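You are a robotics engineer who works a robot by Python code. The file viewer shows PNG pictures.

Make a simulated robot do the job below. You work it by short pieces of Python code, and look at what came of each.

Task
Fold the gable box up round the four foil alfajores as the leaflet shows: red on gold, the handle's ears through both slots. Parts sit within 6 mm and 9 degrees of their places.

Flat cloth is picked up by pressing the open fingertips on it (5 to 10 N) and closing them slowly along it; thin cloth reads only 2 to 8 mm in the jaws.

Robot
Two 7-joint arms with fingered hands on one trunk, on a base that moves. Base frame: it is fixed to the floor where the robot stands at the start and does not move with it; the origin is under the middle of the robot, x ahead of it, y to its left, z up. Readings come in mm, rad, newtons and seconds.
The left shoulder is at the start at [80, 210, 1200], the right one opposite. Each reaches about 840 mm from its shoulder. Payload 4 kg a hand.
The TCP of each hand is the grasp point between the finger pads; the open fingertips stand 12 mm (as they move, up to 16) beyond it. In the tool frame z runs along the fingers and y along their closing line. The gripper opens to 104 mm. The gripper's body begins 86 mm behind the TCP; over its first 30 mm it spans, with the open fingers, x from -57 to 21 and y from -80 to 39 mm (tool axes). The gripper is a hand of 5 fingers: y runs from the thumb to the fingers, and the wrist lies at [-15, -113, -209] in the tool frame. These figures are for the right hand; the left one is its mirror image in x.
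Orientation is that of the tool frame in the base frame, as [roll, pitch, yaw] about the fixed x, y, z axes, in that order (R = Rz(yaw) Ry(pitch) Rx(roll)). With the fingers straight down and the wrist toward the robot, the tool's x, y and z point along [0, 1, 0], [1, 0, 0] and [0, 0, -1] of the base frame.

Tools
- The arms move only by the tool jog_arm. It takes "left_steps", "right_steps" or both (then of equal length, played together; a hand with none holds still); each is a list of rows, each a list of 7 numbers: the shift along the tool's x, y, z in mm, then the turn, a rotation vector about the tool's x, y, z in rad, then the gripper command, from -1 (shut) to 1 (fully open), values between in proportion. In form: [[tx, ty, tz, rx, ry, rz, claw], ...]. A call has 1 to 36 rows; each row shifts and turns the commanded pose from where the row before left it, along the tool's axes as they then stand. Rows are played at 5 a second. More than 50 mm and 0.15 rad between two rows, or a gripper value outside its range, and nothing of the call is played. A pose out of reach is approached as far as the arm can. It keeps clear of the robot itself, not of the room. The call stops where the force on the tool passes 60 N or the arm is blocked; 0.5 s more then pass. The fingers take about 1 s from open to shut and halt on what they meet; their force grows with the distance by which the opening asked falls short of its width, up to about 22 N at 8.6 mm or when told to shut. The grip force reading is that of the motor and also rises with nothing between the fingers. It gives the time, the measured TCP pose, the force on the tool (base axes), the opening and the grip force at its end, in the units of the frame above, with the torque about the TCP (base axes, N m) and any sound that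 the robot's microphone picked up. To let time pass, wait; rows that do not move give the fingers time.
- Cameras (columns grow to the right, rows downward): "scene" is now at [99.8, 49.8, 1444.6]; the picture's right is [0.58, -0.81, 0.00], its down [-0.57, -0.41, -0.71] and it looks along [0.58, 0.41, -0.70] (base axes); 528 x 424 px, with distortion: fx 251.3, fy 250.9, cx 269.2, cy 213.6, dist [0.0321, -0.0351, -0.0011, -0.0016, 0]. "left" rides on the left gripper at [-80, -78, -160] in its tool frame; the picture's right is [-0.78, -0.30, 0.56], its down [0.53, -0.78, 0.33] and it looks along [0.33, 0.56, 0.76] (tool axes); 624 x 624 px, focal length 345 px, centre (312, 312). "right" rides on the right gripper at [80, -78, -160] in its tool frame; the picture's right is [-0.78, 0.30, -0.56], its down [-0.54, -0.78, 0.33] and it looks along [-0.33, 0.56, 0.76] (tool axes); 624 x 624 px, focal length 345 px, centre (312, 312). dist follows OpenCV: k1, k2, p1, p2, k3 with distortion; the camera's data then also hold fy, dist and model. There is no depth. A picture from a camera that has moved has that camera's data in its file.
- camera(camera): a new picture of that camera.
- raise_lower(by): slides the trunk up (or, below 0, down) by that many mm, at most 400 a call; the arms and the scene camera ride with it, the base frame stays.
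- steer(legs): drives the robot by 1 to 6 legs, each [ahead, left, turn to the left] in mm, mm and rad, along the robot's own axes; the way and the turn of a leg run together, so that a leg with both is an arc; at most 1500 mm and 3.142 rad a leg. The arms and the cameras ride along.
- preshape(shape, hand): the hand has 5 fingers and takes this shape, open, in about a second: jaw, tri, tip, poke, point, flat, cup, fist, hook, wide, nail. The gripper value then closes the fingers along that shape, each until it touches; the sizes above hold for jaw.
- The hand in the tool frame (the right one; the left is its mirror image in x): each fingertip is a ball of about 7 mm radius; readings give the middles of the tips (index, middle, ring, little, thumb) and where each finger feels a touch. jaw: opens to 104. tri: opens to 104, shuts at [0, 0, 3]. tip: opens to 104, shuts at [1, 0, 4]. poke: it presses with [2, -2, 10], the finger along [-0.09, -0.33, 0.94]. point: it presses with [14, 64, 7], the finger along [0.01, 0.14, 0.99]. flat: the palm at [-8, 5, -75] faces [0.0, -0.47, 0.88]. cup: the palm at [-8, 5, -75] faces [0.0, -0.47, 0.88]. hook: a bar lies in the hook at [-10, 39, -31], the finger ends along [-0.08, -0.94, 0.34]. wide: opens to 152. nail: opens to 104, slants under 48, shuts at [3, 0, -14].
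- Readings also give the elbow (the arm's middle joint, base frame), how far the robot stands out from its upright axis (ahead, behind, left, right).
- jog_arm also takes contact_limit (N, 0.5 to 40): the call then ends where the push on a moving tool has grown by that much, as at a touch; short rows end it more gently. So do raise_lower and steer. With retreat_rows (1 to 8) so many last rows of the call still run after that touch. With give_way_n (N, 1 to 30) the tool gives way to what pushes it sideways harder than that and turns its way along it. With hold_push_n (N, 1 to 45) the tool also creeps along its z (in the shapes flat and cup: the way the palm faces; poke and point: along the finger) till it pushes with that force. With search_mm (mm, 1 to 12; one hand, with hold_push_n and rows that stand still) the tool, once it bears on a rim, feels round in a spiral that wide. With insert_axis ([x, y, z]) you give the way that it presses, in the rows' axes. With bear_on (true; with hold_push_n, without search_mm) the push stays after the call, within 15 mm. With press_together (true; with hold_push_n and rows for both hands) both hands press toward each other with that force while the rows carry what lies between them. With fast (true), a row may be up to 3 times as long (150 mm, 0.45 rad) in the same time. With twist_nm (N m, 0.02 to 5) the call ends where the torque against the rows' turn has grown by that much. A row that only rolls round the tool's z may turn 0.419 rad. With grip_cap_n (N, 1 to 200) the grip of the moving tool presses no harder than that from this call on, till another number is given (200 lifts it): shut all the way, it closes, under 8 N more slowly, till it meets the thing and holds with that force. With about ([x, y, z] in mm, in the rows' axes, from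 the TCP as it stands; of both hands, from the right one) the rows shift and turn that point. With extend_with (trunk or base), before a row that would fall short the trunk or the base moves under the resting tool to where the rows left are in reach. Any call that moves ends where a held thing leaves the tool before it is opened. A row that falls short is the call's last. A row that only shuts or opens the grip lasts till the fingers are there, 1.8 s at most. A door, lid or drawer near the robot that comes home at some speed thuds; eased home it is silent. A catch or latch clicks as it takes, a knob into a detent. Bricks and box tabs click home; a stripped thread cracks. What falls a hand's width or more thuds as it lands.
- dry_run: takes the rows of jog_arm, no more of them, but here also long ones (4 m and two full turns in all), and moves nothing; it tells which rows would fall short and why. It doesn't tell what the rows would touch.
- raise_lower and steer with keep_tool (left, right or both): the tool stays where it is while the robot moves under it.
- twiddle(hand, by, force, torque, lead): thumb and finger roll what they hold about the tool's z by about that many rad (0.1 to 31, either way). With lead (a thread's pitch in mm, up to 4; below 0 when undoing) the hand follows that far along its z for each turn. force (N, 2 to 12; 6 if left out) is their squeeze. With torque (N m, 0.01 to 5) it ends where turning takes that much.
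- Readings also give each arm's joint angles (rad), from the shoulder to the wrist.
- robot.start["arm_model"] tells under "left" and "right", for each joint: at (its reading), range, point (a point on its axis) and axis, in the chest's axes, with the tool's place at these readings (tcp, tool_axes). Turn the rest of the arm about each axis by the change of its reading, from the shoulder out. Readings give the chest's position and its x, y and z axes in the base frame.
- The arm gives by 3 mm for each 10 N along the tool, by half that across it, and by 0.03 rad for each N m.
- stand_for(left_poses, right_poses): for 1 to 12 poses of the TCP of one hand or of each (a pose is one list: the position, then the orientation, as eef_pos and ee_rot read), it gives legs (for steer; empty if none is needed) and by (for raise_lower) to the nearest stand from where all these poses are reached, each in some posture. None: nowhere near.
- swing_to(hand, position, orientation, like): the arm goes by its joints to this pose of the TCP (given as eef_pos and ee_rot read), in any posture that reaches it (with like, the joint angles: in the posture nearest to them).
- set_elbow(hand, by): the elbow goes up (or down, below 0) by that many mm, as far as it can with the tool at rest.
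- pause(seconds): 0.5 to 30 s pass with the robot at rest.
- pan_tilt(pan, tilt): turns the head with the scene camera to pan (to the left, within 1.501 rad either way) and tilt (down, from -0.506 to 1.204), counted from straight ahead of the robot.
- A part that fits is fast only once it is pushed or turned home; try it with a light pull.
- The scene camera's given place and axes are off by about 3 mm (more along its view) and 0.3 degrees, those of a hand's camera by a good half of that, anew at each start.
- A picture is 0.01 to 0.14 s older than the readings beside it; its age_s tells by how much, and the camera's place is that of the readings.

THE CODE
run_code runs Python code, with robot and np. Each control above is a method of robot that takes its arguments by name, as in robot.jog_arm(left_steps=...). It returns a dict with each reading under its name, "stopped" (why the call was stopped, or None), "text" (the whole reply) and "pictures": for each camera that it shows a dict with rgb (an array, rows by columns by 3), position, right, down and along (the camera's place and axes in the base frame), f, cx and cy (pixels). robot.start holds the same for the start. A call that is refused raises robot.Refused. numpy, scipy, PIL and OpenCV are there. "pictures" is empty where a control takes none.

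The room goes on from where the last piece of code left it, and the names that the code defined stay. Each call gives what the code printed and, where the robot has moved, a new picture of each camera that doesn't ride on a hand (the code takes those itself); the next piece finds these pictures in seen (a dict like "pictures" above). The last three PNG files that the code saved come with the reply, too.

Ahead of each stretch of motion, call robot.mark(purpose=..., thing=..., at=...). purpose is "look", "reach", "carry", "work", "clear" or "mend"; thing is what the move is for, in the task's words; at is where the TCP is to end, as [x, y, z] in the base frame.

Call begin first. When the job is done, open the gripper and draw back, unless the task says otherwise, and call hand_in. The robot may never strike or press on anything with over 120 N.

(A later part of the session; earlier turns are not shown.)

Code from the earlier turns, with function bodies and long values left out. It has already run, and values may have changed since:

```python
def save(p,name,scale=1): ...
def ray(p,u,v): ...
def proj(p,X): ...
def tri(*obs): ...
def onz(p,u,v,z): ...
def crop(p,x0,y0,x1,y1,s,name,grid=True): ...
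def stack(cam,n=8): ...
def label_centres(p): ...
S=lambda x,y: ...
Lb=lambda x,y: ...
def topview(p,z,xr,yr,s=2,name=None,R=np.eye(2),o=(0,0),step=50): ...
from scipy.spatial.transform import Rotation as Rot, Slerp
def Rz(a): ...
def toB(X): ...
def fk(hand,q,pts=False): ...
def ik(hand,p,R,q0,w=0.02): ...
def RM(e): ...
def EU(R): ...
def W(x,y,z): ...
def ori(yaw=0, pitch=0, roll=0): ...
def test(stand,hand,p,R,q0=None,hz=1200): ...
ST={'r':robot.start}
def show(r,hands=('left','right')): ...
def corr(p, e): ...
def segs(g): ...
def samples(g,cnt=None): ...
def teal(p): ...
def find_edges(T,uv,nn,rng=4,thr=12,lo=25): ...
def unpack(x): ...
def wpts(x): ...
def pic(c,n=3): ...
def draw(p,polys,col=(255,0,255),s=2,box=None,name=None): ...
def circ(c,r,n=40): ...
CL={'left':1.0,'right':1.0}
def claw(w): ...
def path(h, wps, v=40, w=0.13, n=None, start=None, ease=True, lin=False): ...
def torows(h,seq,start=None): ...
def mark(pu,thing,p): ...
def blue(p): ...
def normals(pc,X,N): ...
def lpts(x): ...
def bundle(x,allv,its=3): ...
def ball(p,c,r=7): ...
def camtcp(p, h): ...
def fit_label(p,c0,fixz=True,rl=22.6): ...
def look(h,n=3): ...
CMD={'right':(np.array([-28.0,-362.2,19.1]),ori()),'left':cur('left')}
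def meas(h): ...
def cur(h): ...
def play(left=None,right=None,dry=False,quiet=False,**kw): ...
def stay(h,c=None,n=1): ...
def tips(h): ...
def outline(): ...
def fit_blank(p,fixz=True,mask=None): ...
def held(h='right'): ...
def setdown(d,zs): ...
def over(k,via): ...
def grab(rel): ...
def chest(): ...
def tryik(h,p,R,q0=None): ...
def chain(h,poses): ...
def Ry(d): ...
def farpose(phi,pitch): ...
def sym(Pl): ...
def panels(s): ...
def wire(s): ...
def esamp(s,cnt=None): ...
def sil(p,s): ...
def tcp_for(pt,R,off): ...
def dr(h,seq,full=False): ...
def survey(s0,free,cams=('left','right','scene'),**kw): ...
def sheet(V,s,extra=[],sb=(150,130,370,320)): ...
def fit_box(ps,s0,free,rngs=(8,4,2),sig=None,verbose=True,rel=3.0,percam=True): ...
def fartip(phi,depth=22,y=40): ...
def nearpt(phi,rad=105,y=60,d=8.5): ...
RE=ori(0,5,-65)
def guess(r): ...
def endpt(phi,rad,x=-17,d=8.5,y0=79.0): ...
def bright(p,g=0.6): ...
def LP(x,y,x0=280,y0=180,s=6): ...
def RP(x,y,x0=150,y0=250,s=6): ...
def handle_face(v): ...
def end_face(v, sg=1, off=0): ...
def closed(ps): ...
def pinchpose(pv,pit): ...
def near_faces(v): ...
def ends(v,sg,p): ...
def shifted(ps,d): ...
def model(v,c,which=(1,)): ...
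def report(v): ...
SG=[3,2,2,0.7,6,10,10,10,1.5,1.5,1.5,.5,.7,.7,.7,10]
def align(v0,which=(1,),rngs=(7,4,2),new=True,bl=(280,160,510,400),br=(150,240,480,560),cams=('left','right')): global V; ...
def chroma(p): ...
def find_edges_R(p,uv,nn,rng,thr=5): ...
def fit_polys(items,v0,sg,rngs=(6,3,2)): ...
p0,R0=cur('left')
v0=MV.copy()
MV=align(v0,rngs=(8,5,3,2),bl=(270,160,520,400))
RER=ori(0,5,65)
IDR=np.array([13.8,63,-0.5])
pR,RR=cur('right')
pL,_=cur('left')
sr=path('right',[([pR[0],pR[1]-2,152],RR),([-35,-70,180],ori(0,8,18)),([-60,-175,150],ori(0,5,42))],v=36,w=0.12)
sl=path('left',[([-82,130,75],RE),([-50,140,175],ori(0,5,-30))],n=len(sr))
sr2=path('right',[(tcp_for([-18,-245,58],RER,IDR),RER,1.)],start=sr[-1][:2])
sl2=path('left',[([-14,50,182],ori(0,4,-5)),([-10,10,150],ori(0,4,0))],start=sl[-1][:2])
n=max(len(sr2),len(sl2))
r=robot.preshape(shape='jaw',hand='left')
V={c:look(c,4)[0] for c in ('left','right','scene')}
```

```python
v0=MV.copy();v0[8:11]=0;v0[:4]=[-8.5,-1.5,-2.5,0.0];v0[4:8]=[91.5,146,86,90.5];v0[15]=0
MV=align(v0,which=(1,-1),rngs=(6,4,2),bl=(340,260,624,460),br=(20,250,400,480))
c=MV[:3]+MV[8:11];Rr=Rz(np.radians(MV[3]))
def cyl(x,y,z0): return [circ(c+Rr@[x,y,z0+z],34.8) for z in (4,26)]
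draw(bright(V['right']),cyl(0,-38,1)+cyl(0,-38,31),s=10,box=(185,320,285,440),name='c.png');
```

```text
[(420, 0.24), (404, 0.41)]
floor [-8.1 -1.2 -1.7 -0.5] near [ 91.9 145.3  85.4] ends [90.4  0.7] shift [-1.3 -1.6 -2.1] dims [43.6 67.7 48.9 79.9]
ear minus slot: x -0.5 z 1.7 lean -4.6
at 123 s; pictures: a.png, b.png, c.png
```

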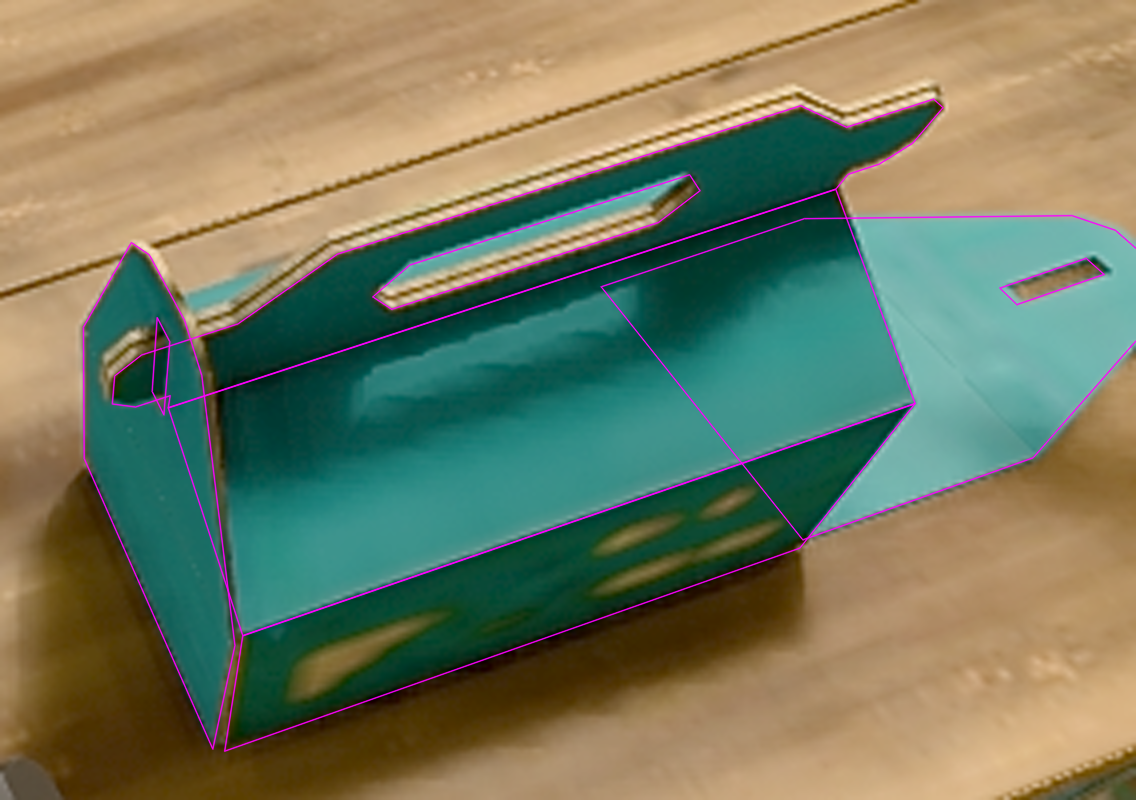

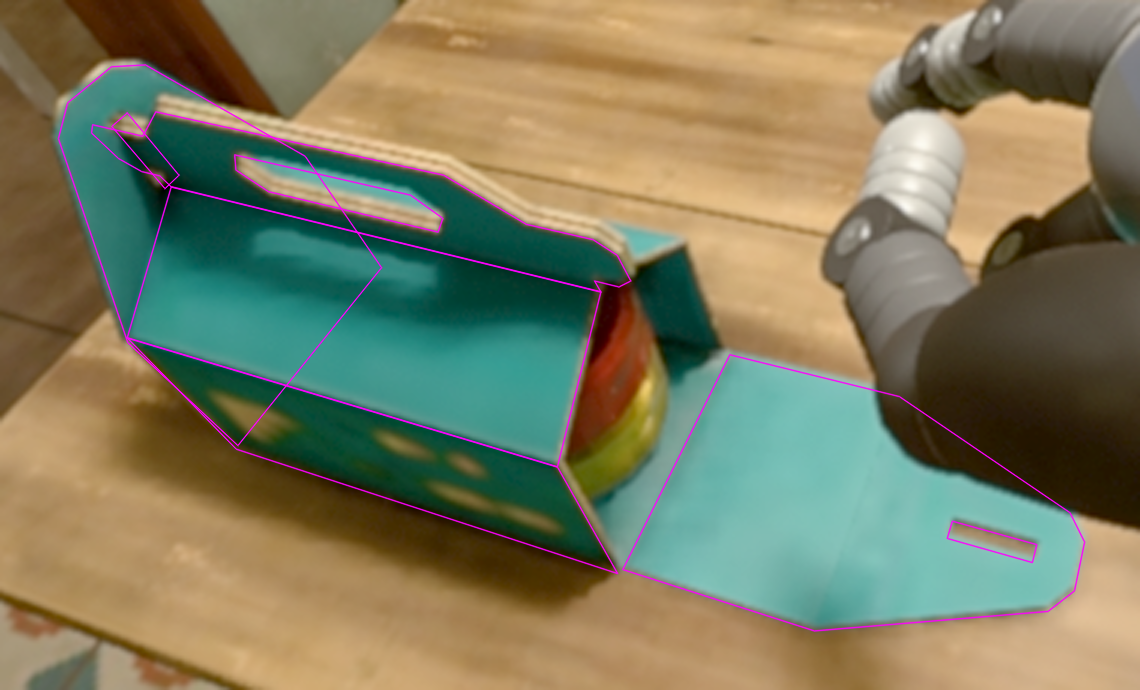

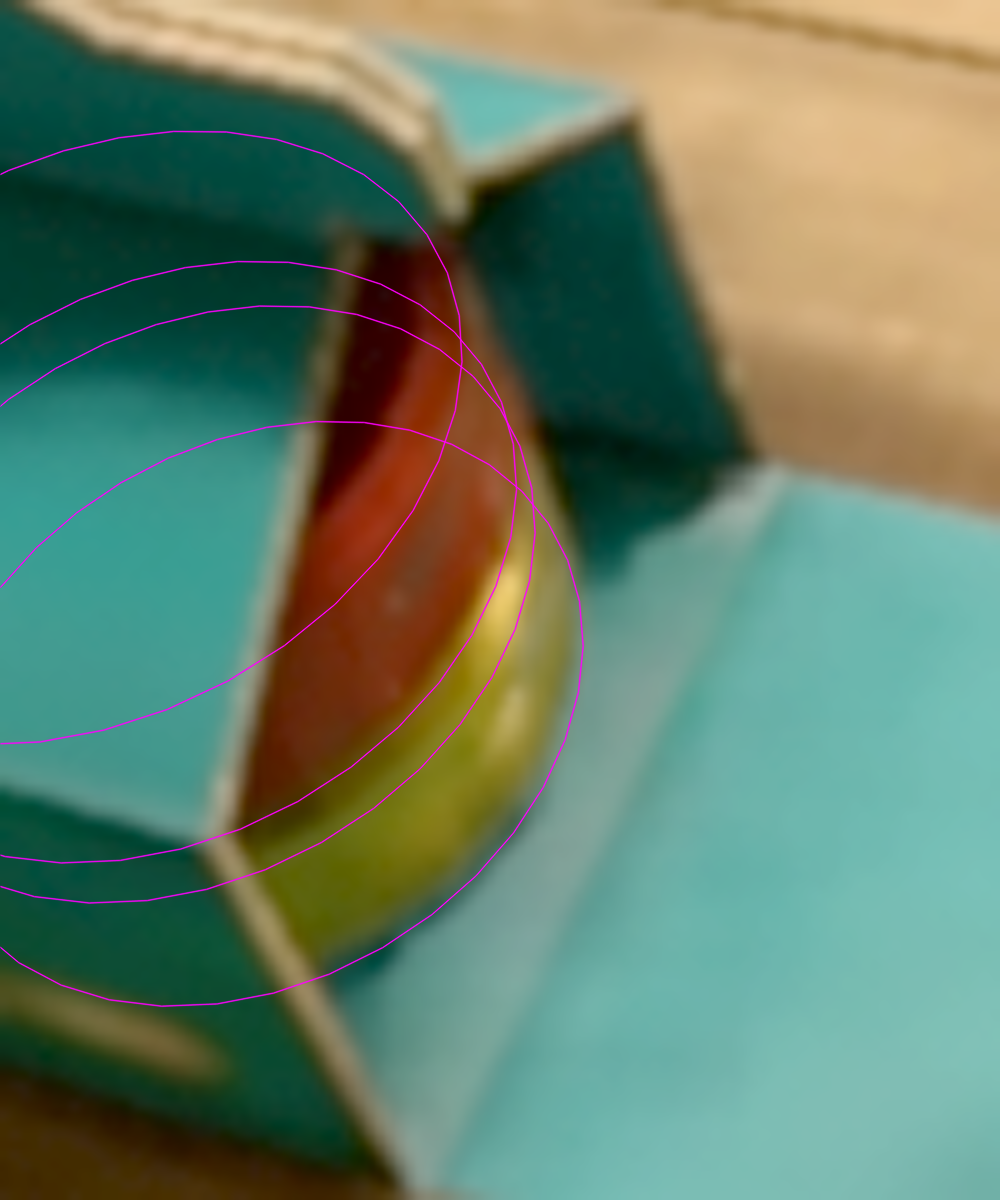

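```python
import inspect
print(CMD, CL)
print(meas('left'), meas('right'))
print(MV)
```

```text
{'right': (array([ -59.14, -175.37,  150.21]), array([[-0.3 ,  0.94, -0.16],
       [ 0.68,  0.32,  0.65],
       [ 0.67,  0.09, -0.74]])), 'left': (array([-50.02, 139.09, 174.91]), array([[-0.24,  0.94,  0.23],
       [ 0.83,  0.32, -0.45],
       [-0.5 ,  0.09, -0.86]]))} {'left': 1.0, 'right': 1.0}
(array([-50.13, 136.27, 174.54]), array([[-0.24,  0.94,  0.23],
       [ 0.83,  0.32, -0.45],
       [-0.5 ,  0.09, -0.86]])) (array([ -56.49, -176.59,  150.84]), array([[-0.3 ,  0.94, -0.16],
       [ 0.68,  0.32,  0.66],
       [ 0.67,  0.09, -0.74]]))
[ -8.11  -1.2   -1.7   -0.49  91.9  145.33  85.37  90.37  -1.33  -1.59  -2.08  43.57  67.72  48.87  79.87   0.68]
at 123 s; pictures: none, as the robot has not moved
```

```python
for c in ('scene','left','right'):
    p=robot.camera(camera=c)['pictures'][c]
    from PIL import Image
    im=Image.fromarray(p['rgb']); 
    im=im.resize((im.width*2 if c=='scene' else int(im.width*1.4),im.height*2 if c=='scene' else int(im.height*1.4)),Image.LANCZOS)
    im.save(f'now_{c}.png')
```

```text
at 126 s; pictures: now_scene.png, now_left.png, now_right.png
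```

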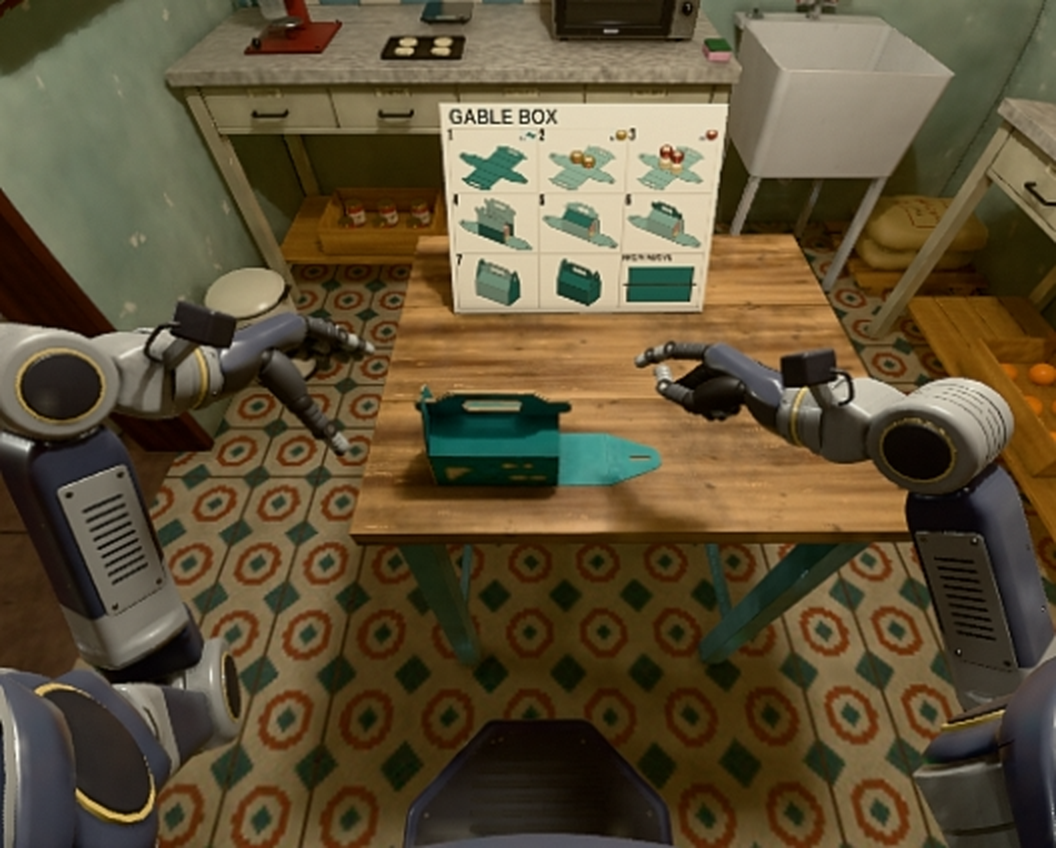

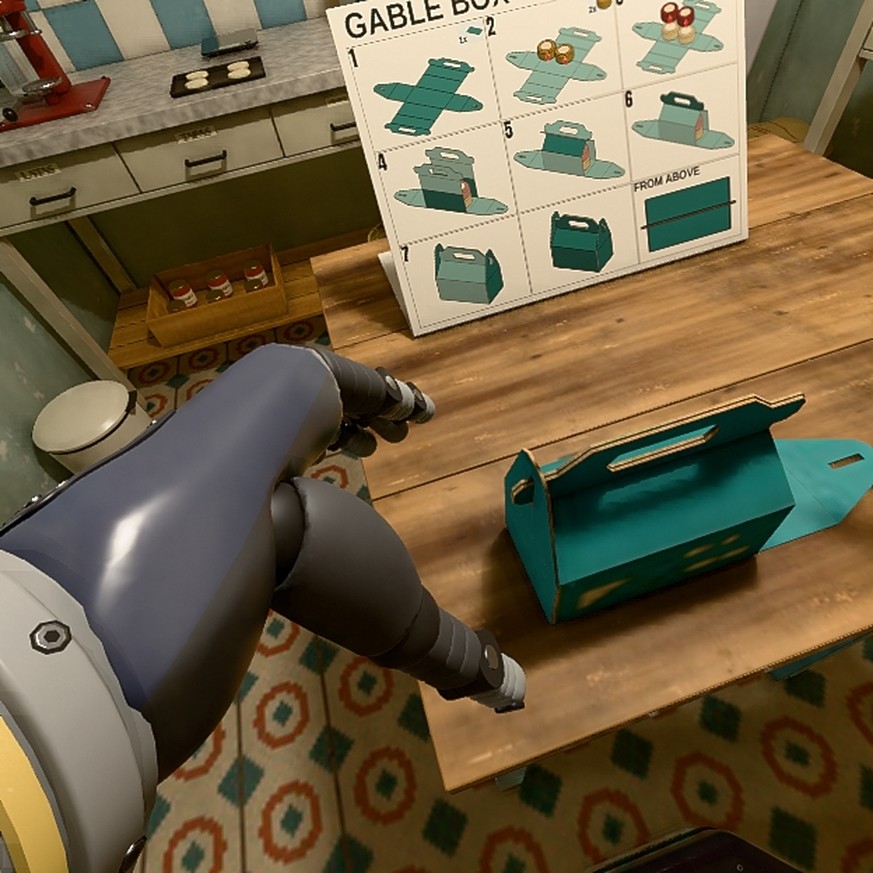

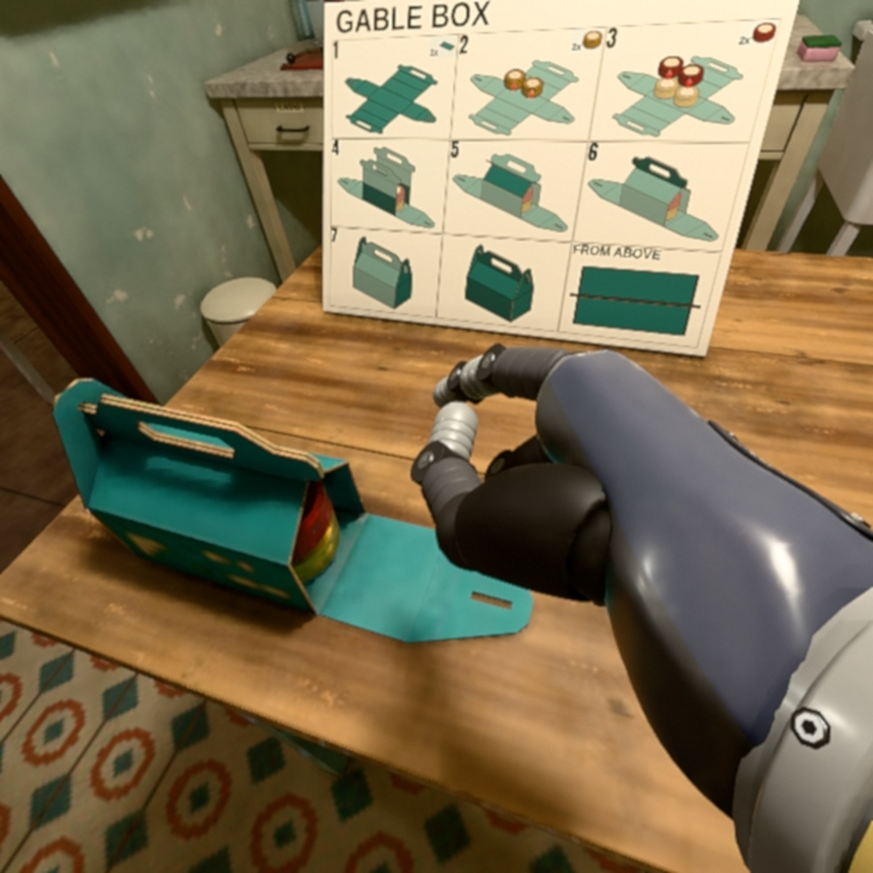

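```python
report(MV)
print([ (p.round(1),round(c,2)) for p,R,c in sl2]); print([ (p.round(1),round(c,2)) for p,R,c in sr2])
print(ST['r']['left_fingertips'], ST['r']['right_fingertips'])
```

```text
floor [-8.1 -1.2 -1.7 -0.5] near [ 91.9 145.3  85.4] ends [90.4  0.7] shift [-1.3 -1.6 -2.1] dims [43.6 67.7 48.9 79.9]
ear minus slot: x -0.5 z 1.7 lean -4.6
[(array([-45.1, 132.5, 176.8]), 1.0), (array([-35.5, 115.7, 179.5]), 1.0), (array([-25. ,  92. , 181.4]), 1.0), (array([-17.4,  67. , 182. ]), 1.0), (array([-12.7,  41. , 179.3]), 1.0), (array([-10.5,  20.1, 160.6]), 1.0), (array([-10.,  10., 150.]), 1.0)]
[(array([ -61.6, -181.3,  140.8]), -0.06), (array([ -65.1, -194.7,  121.1]), 0.15), (array([ -69.8, -212.7,   94.9]), 0.42), (array([ -74.5, -230.6,   68.7]), 0.7), (array([ -78. , -244.1,   49. ]), 0.9), (array([ -79.7, -250.4,   39.8]), 1.0)]
[[-5.8, 58.4, 2.5], [11.0, 54.5, 4.0], [27.3, 51.0, 2.8], [43.5, 50.6, -15.9], [-1.6, -54.3, 2.7]] [[14.2, 61.7, -0.2], [-10.0, -6.9, -56.5], [-25.0, -9.3, -62.7], [-36.9, -10.8, -67.2], [18.4, 30.9, -27.3]]
at 126 s; pictures: none, as the robot has not moved
```

```python
nf=near_faces(MV)
for q in nf[2:]: print(np.array(q).round(1))
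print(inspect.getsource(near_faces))
```

```text
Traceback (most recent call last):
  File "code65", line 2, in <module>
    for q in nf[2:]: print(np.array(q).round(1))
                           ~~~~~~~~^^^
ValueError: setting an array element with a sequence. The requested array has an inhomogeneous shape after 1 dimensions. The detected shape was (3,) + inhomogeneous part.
at 126 s; pictures: none, as the robot has not moved
```

```python
for q in nf[2:]:
    for k in q:
        print(np.array(k).round(1).tolist() if not isinstance(k,(list,tuple)) else [np.array(z).round(1).tolist() for z in k])
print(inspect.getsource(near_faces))
```

```text
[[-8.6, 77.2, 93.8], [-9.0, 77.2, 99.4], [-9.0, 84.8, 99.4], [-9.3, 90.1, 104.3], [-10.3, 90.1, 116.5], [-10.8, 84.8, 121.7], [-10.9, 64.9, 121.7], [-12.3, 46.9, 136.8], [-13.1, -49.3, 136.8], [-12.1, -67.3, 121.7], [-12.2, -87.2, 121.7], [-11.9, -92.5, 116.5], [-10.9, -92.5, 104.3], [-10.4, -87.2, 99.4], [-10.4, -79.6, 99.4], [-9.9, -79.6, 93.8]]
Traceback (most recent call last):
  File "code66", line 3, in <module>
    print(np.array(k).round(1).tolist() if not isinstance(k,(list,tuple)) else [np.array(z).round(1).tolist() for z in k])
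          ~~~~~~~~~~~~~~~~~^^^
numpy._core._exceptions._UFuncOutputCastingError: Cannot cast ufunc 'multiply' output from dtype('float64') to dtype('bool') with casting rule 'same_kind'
at 126 s; pictures: none, as the robot has not moved
```

```python
for h in ('left','right'):
    pm,Rm=meas(h);pc,Rc=cur(h);CMD[h]=(pm+0.25*(pc-pm),Rc)
RER=ori(0,5,65)
LG=np.array([-11,10,100.5])
sl=path('left',[((-14,52,182),ori(0,4,-5),claw(90)),((-11,12,152),ori(0,2,0),claw(50)),((-11,10,128),ori(0,2,0),claw(40)),(LG,ori(0,2,0),claw(36))],v=24)
pr=tcp_for((-18,-245,58),RER,IDR)
sr=path('right',[(pr,RER,1.0)],n=len(sl))
print(len(sl),[p.round(0).tolist() for p,R,c in sl])
print(pr.round(1))
play(left=sl,right=sr,dry=True)
```

```text
11 [[-46.0, 130.0, 176.0], [-37.0, 114.0, 179.0], [-27.0, 95.0, 181.0], [-19.0, 76.0, 182.0], [-15.0, 57.0, 182.0], [-13.0, 37.0, 178.0], [-11.0, 18.0, 163.0], [-11.0, 11.0, 146.0], [-11.0, 10.0, 124.0], [-11.0, 10.0, 108.0], [-11.0, 10.0, 100.0]]
[ -79.7 -250.4   39.8]
every row is in reach
left fingertips at the last pose, as now bent (base frame): [[550.0, 572.0, 965.0], [546.0, 589.0, 964.0], [542.0, 604.0, 968.0], [533.0, 618.0, 987.0], [437.0, 540.0, 961.0]]
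right fingertips at the last pose, as now bent (base frame): [[568.0, 316.0, 925.0], [523.0, 235.0, 920.0], [525.0, 224.0, 909.0], [529.0, 216.0, 900.0], [545.0, 284.0, 936.0]]
at 129 s; pictures: scene
```

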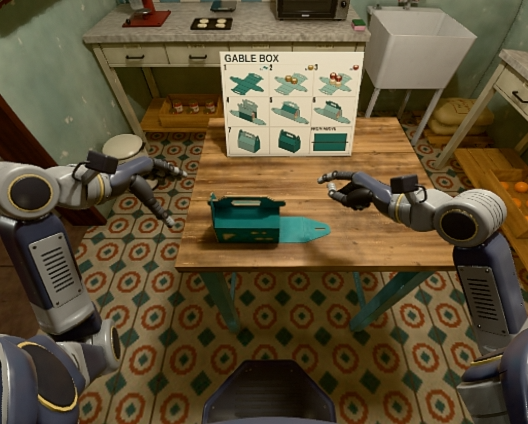

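```python
mark('reach','box handle',LG)
r=play(left=sl,right=sr)
print(tips('left').round(1)); print(tips('right').round(1))
def snap(cams=('left','right'),s=1.4):
    for c in cams:
        p=robot.camera(camera=c)['pictures'][c]
        im=Image.fromarray(p['rgb']); k=2 if c=='scene' else s
        im.resize((int(im.width*k),int(im.height*k)),Image.LANCZOS).save(f'now_{c}.png')
snap()
```

```text
t 131.3 stopped: None
  left B [-10.9   9.9 100.8] F [-0.3 -0.3 -0.7] gap 38.4 gf 3.5 q [ 0.34  0.78 -1.01  1.94  0.22 -1.81  0.83]
  right B [ -80.7 -248.8   40.5] F [ 0.2 -0.4  0.1] gap 95.9 gf 0.0 q [ 1.73  0.03 -1.03  1.72  1.31 -1.6  -0.18]
   err left [ 0.1 -0.1  0.3] [ 0.1 -0.1 -0.3]
   err right [-1.1  1.5  0.7] [ 0.3 -0.2 -0. ]
[[ 13.3   3.8  97.6]
 [ 16.1  20.6  97.8]
 [ 15.3  37.  102.2]
 [ 16.3  52.9 113.7]
 [-37.5   9.8  97.6]]
[[ -20.5 -243.1   59.1]
 [ -89.  -304.3   54.4]
 [ -90.4 -316.2   43.1]
 [ -91.  -325.3   34.1]
 [ -52.5 -266.    71.4]]
at 131 s; pictures: scene, now_left.png, now_right.png
```

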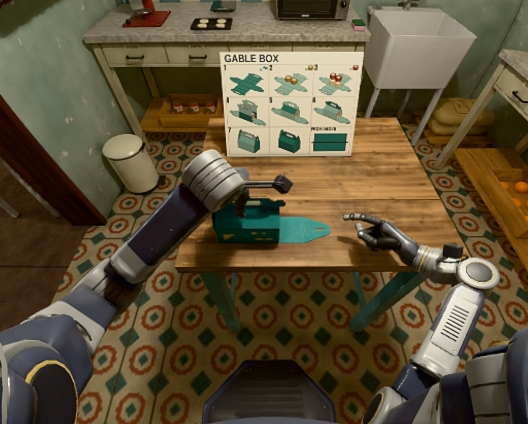

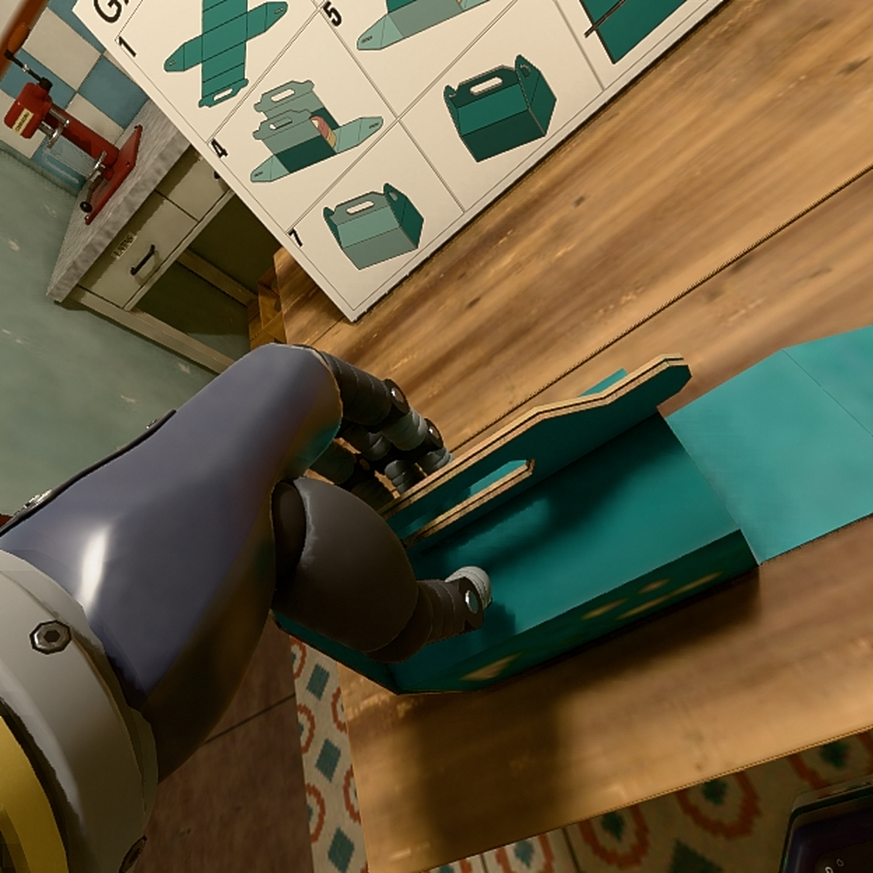

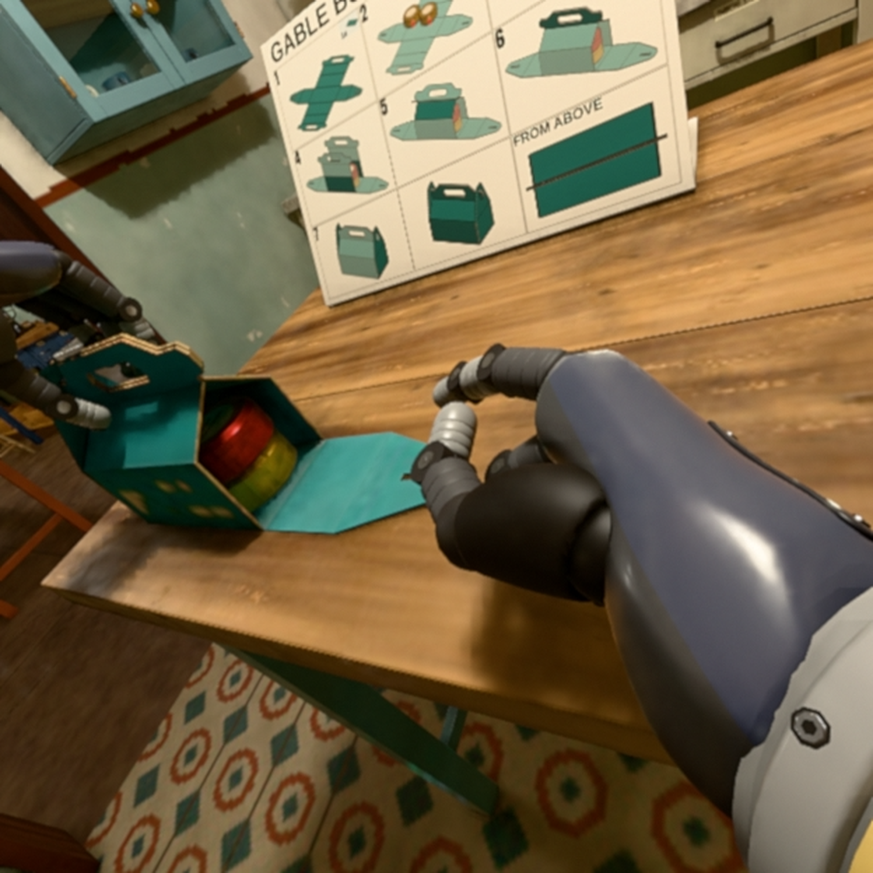

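```python
mark('reach','box handle',LG)
p,R=cur('left')
seq=[(p+[0.3*(i+1),0,0],R,c) for i,c in enumerate([claw(24),claw(14),claw(6),-1])]
seq+= [seq[-1]]*2
r=play(left=seq,grip_cap_n=15)
print(tips('left').round(1))
snap()
```

```text
t 133.8 stopped: None
  left B [ -9.6   9.6 100.8] F [ 0.2 -0.5 -1.1] gap 7.2 gf 15.1 q [ 0.34  0.78 -1.02  1.93  0.22 -1.81  0.82]
  left_touch [[-5.1, 3.2, 2.6], [13.6, 5.0, 8.5], [28.3, 2.2, 1.3], [43.3, 2.1, -11.9], [0.0, -1.5, 1.7]]
   err left [ 0.1 -0.4  0.3] [ 0.  -0.1 -0.5]
[[ -2.9   4.5  97.6]
 [ -1.4  20.1  99.2]
 [ -0.8  37.5 101.2]
 [ -1.9  52.5 112.8]
 [-17.1   9.6  99.5]]
at 134 s; pictures: scene, now_left.png, now_right.png
```

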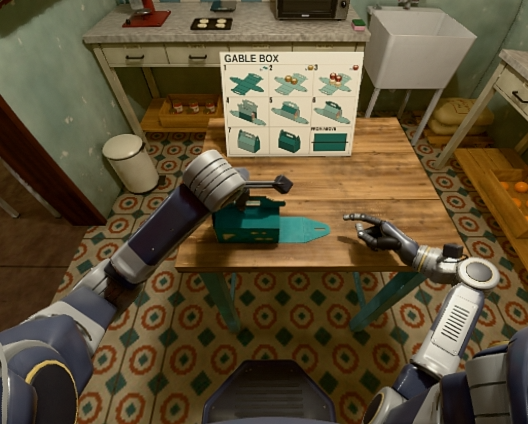

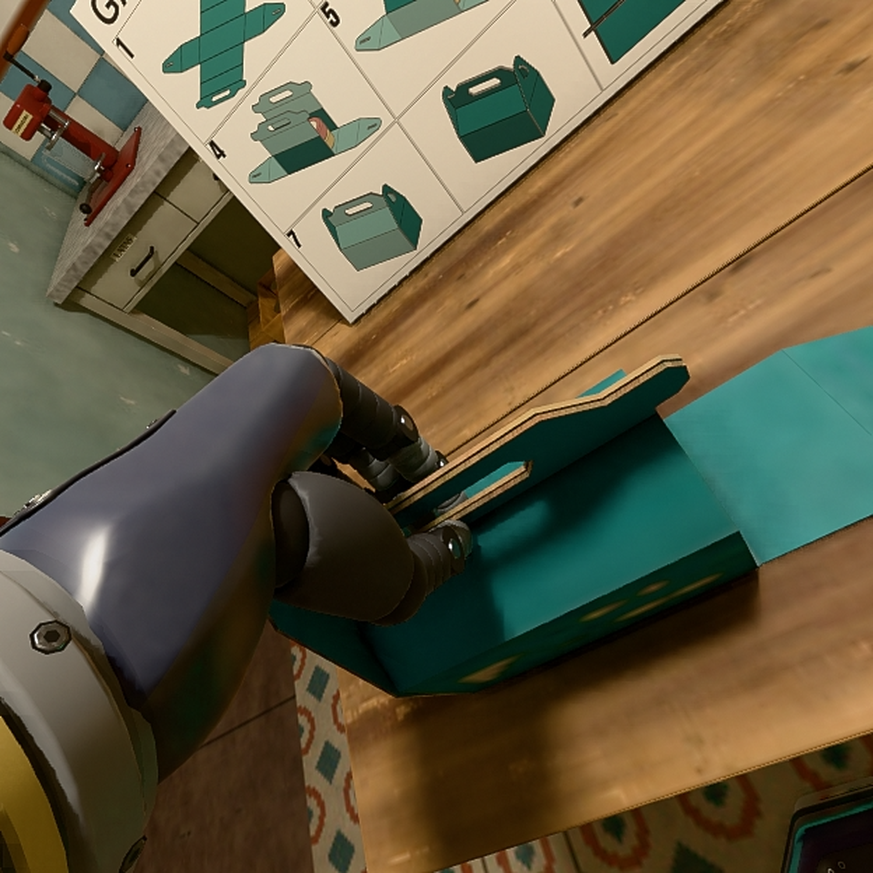

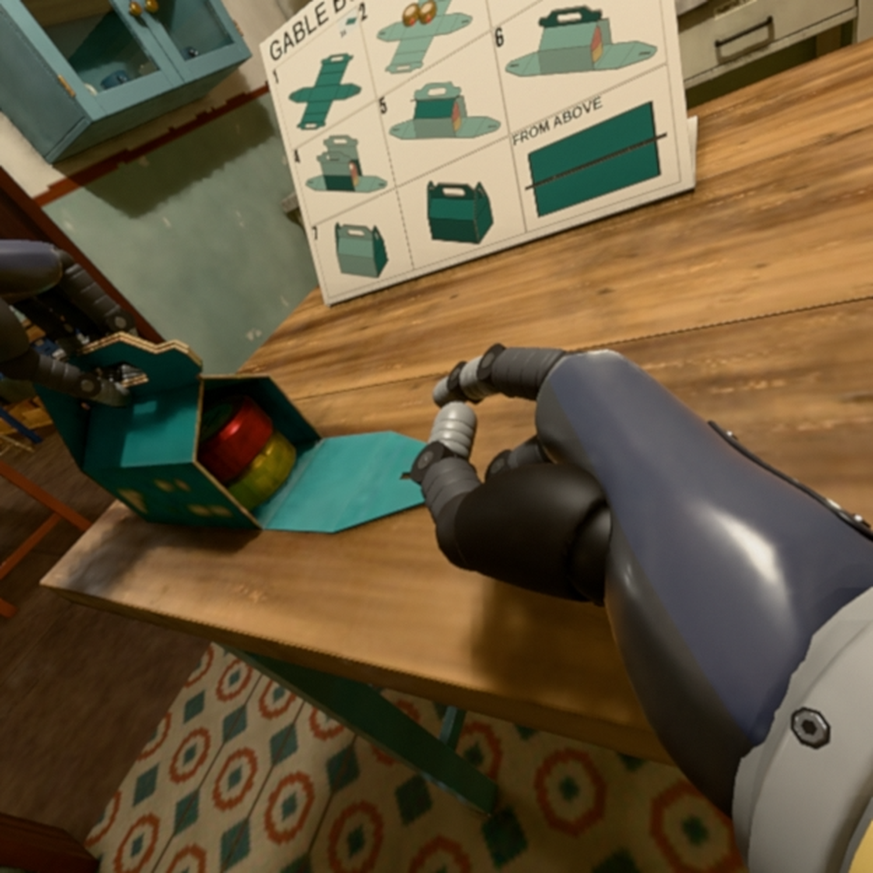

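```python
p0L,R0L=cur('left')
mark('work','box (lift by its handle to get under the end flap)',p0L+[0,0,80])
r=play(left=path('left',[(p0L+[0,0,28],R0L,-1)],n=6))
print(tips('left').round(1))
snap()
```

```text
t 135.5 stopped: None
  left B [ -9.4   9.6 128.4] F [ 0.1  0.8 -2.7] gap 4.0 gf 15.0 q [ 0.29  0.85 -0.95  1.94  0.27 -1.89  0.83]
  left_touch [[-5.6, 3.2, 4.1], [12.3, 3.2, 3.9], [27.3, 0.9, -1.2], None, [0.1, -1.2, 2.2]]
   err left [ 0.3 -0.3 -0.2] [-0.  -0.1 -0.1]
[[ -2.    2.7 123.9]
 [ -0.9  20.  125.9]
 [ -2.1  37.  130.3]
 [ -3.5  52.8 140.6]
 [-14.8   8.2 125.7]]
at 135 s; pictures: scene, now_left.png, now_right.png
```

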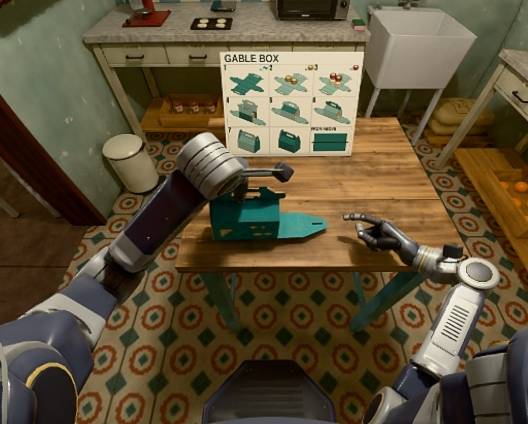

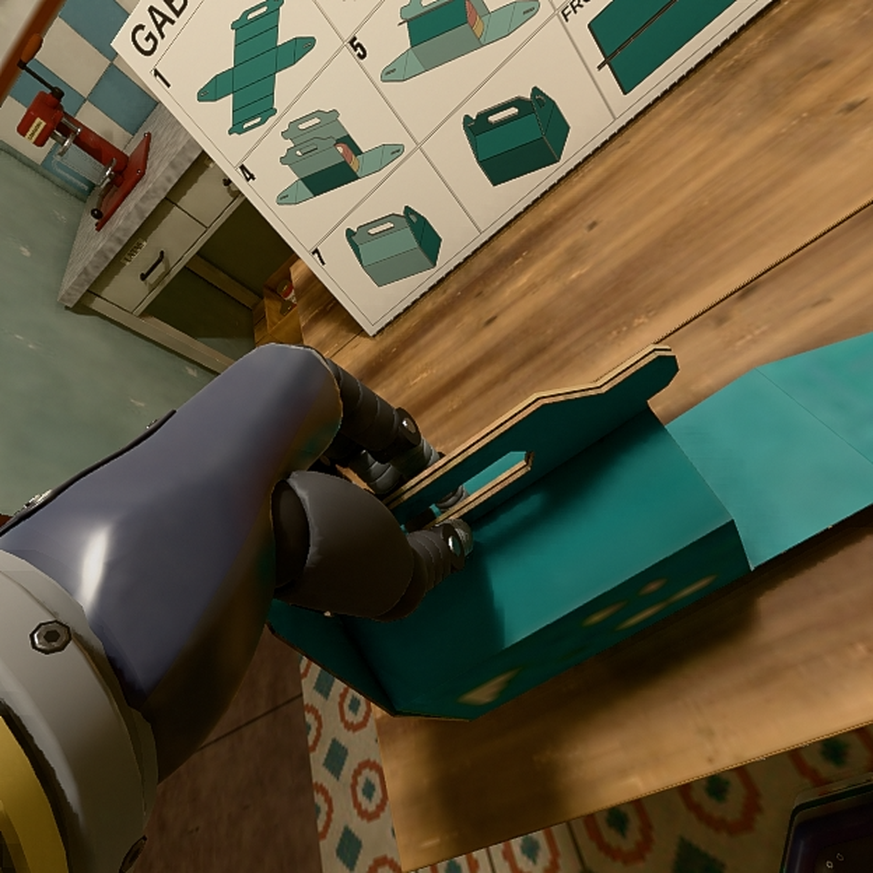

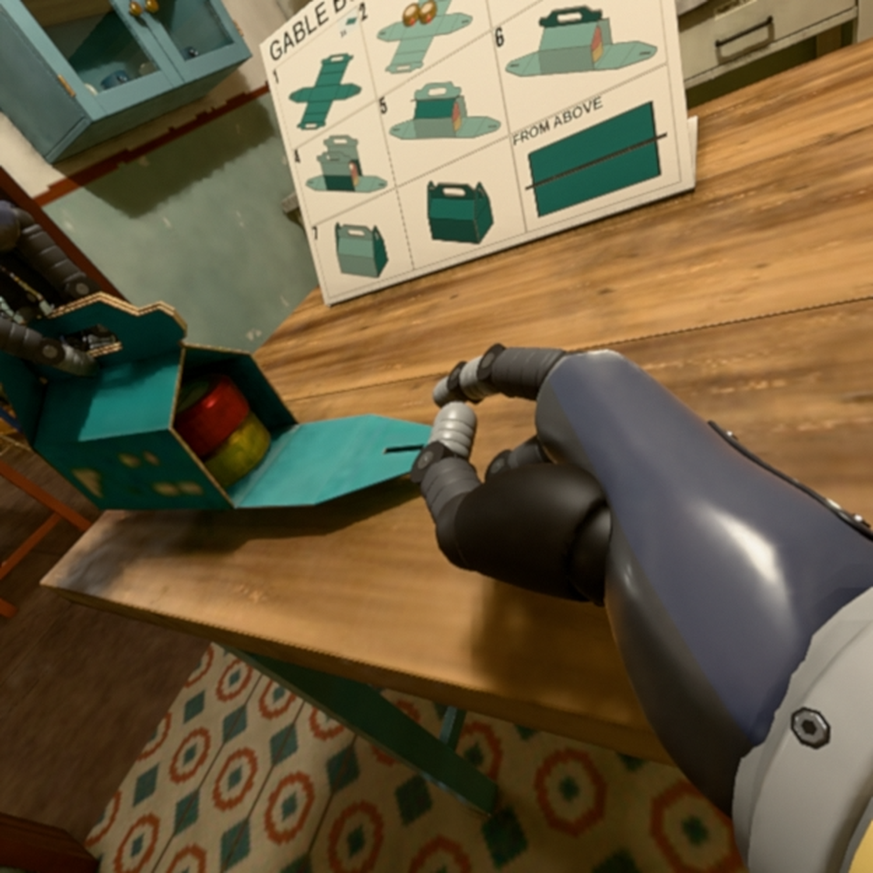

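```python
print(SG)
V={c:look(c,4)[0] for c in ('left','right','scene')}
v=MV.copy(); v[2]+=24; v[8:11]=0
draw(bright(V['left']),closed(model(v,'left',(1,-1))),s=3,box=(170,200,624,560),name='a.png')
draw(bright(V['right']),closed(model(v,'right',(1,-1))),s=4,box=(0,170,340,400),name='b.png')
draw(bright(V['scene']),closed(model(v,'left',(1,-1))),s=8,box=(195,165,355,260),name='c.png')
```

```text
[3, 2, 2, 0.7, 6, 10, 10, 10, 1.5, 1.5, 1.5, 0.5, 0.7, 0.7, 0.7, 10]
at 135 s; pictures: a.png, b.png, c.png
```

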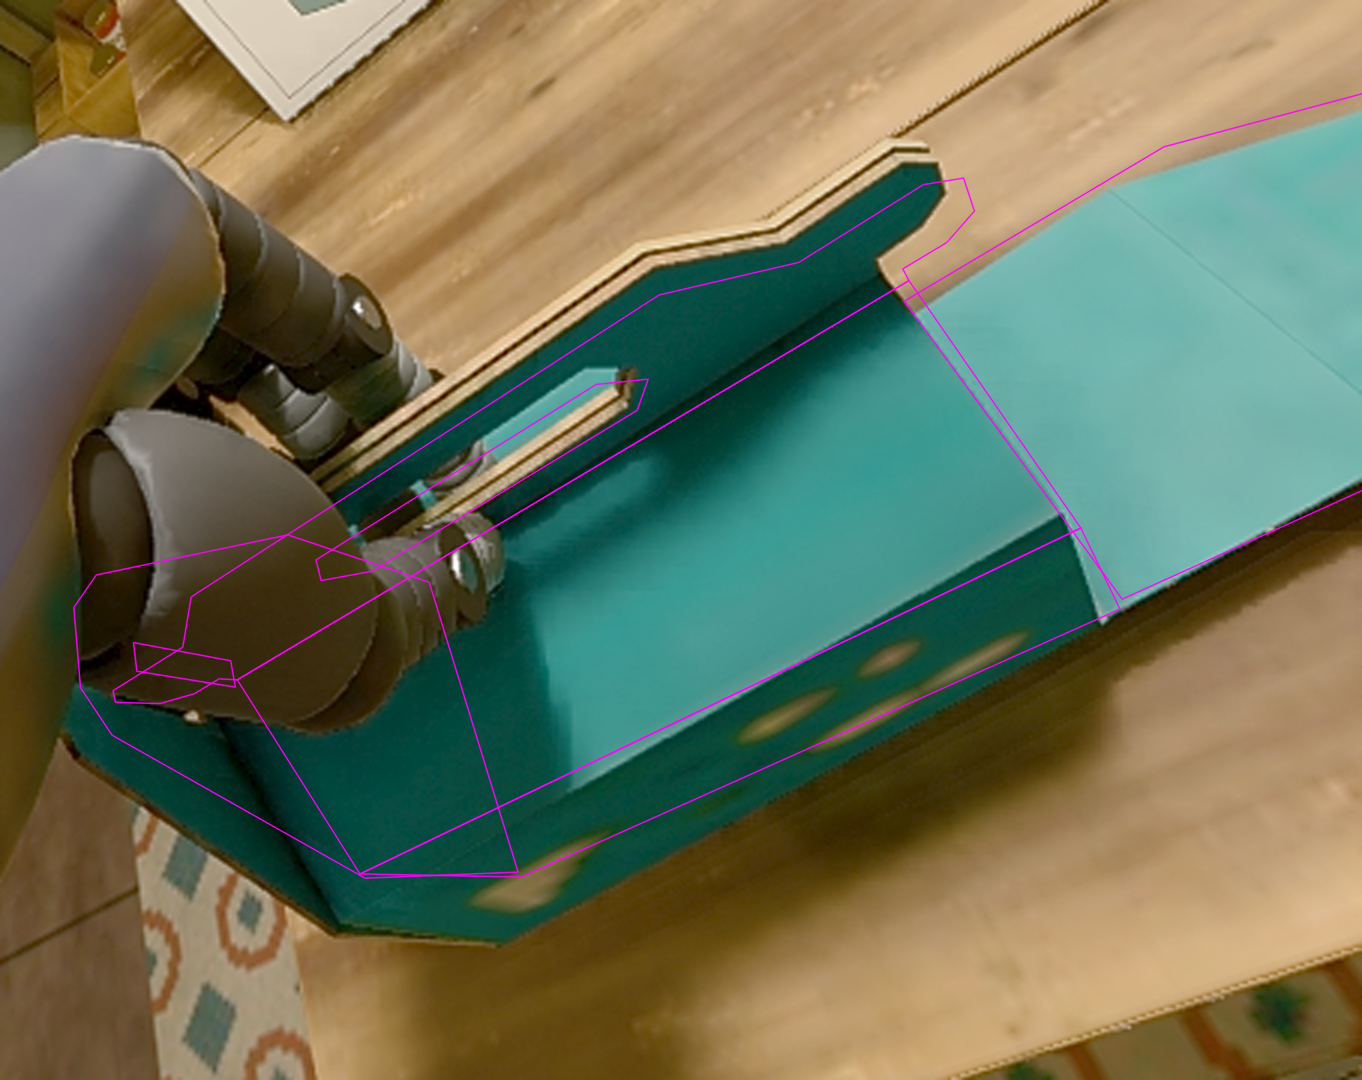

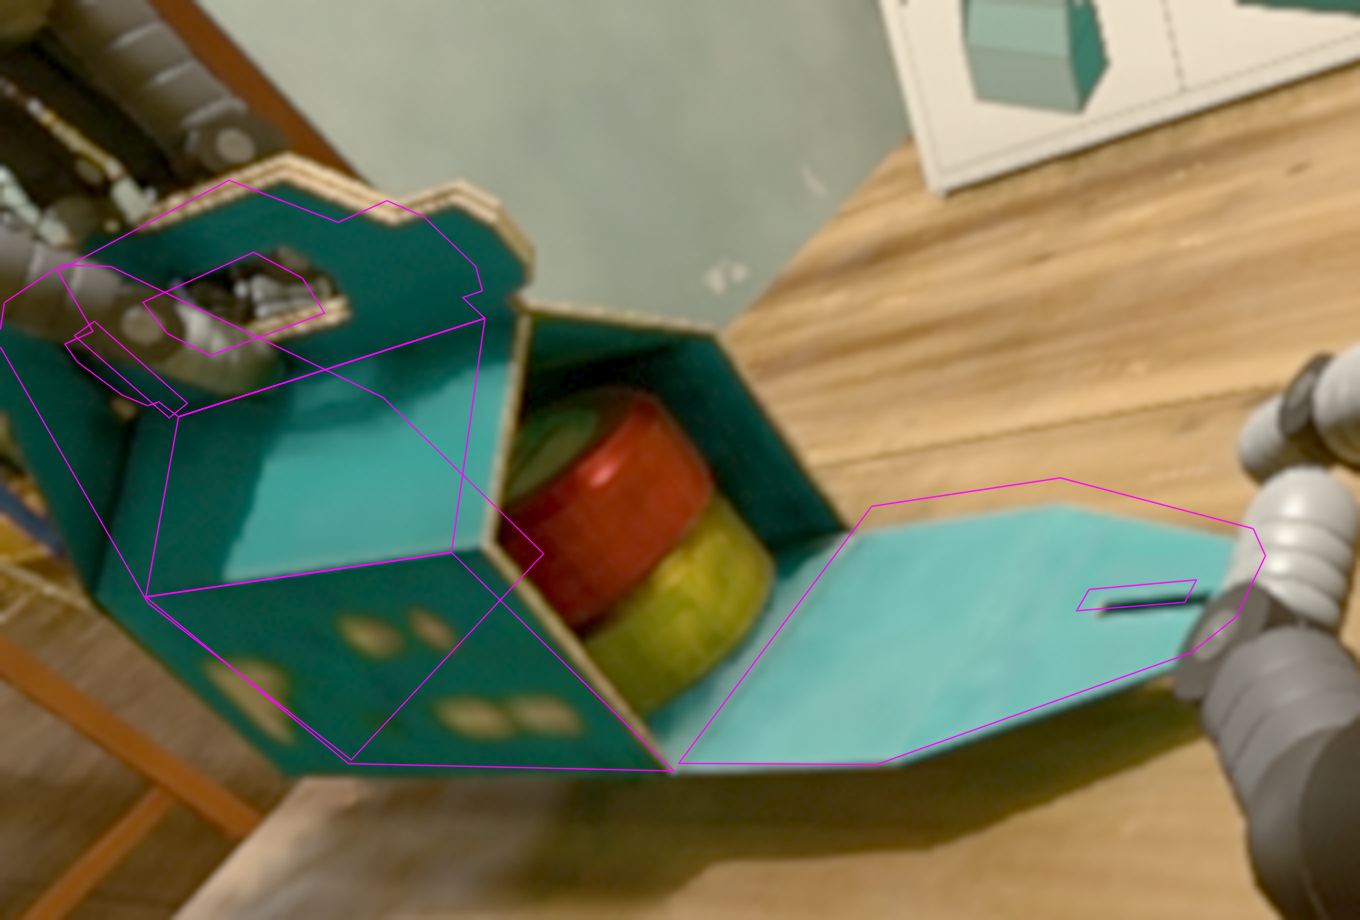

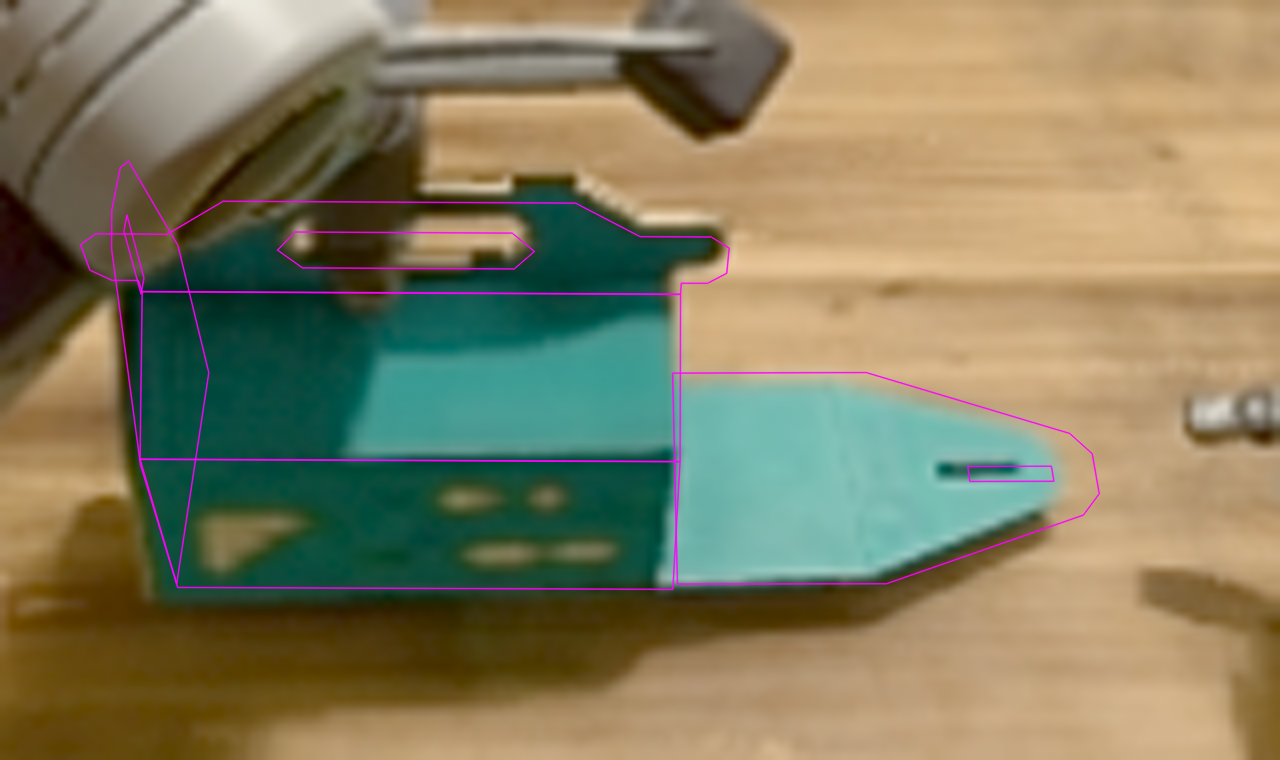

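```python
def tilt(ps,v):
    Rt=Rot.from_euler('xy',np.radians(v[16:18])).as_matrix();c=v[:3]
    return [((np.array(Q)-c)@Rt.T+c,h,s) for Q,h,s in ps]
def model2(v,c,which=(-1,)):
    ps=tilt(near_faces(v)+sum([ends(v,sg,V[c]) for sg in which],[]),v)
    return shifted(ps,v[8:11]) if c=='right' else ps
SG2=[5,5,5,3,6,10,10,10,1.5,1.5,1.5,0.5,0.7,0.7,0.7,10,5,8]
def align2(v0,which=(-1,),rngs=(12,8,5,3,2),new=False,cams=('left','right','scene'),bl=(170,200,624,560),br=(0,170,340,400),bs=(195,165,355,260),sg=None):
    global V
    if new: V={c:look(c,4)[0] for c in ('left','right','scene')}
    v,e=fit_polys([(V[c],(lambda v,c=c:model2(v,c,which))) for c in cams],v0,sg or SG2,rngs);print(e);report(v);print('tilt x,y',v[16:18].round(1))
    for c,b,nm in (('left',bl,'a.png'),('right',br,'b.png'),('scene',bs,'c.png')):
        if b: draw(bright(V[c]),closed(model2(v,c,which)),s=max(1,1400//(b[2]-b[0])),box=b,name=nm)
    return v
v0=np.r_[MV,0,0.];v0[:4]=[-12,3,20,2];v0[8:11]=0;v0[17]=5;v0[16]=-1;v0[15]=0
v1=align2(v0)
v1=align2(v1,rngs=(6,4,2))
```

```text
[(239, 0.27), (278, 0.29), (315, 0.82)]
floor [-15.7   6.5  25.3   4.4] near [ 90.2 147.9  85.5] ends [90.4 -0.4] shift [ 2.3 -0.4 -3.2] dims [44.1 67.9 49.4 80.6]
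ear minus slot: x -1.4 z 0.3 lean -4.5
tilt x,y [3.4 4.4]
[(241, 0.28), (277, 0.29), (313, 0.79)]
floor [-15.6   6.7  25.2   4.4] near [ 90.3 147.7  85.5] ends [90.4 -0.4] shift [ 2.6  0.2 -3.3] dims [44.2 67.9 49.5 81.1]
ear minus slot: x -1.3 z 0.6 lean -4.5
tilt x,y [3.5 4.3]
at 135 s; pictures: a.png, b.png, c.png
```

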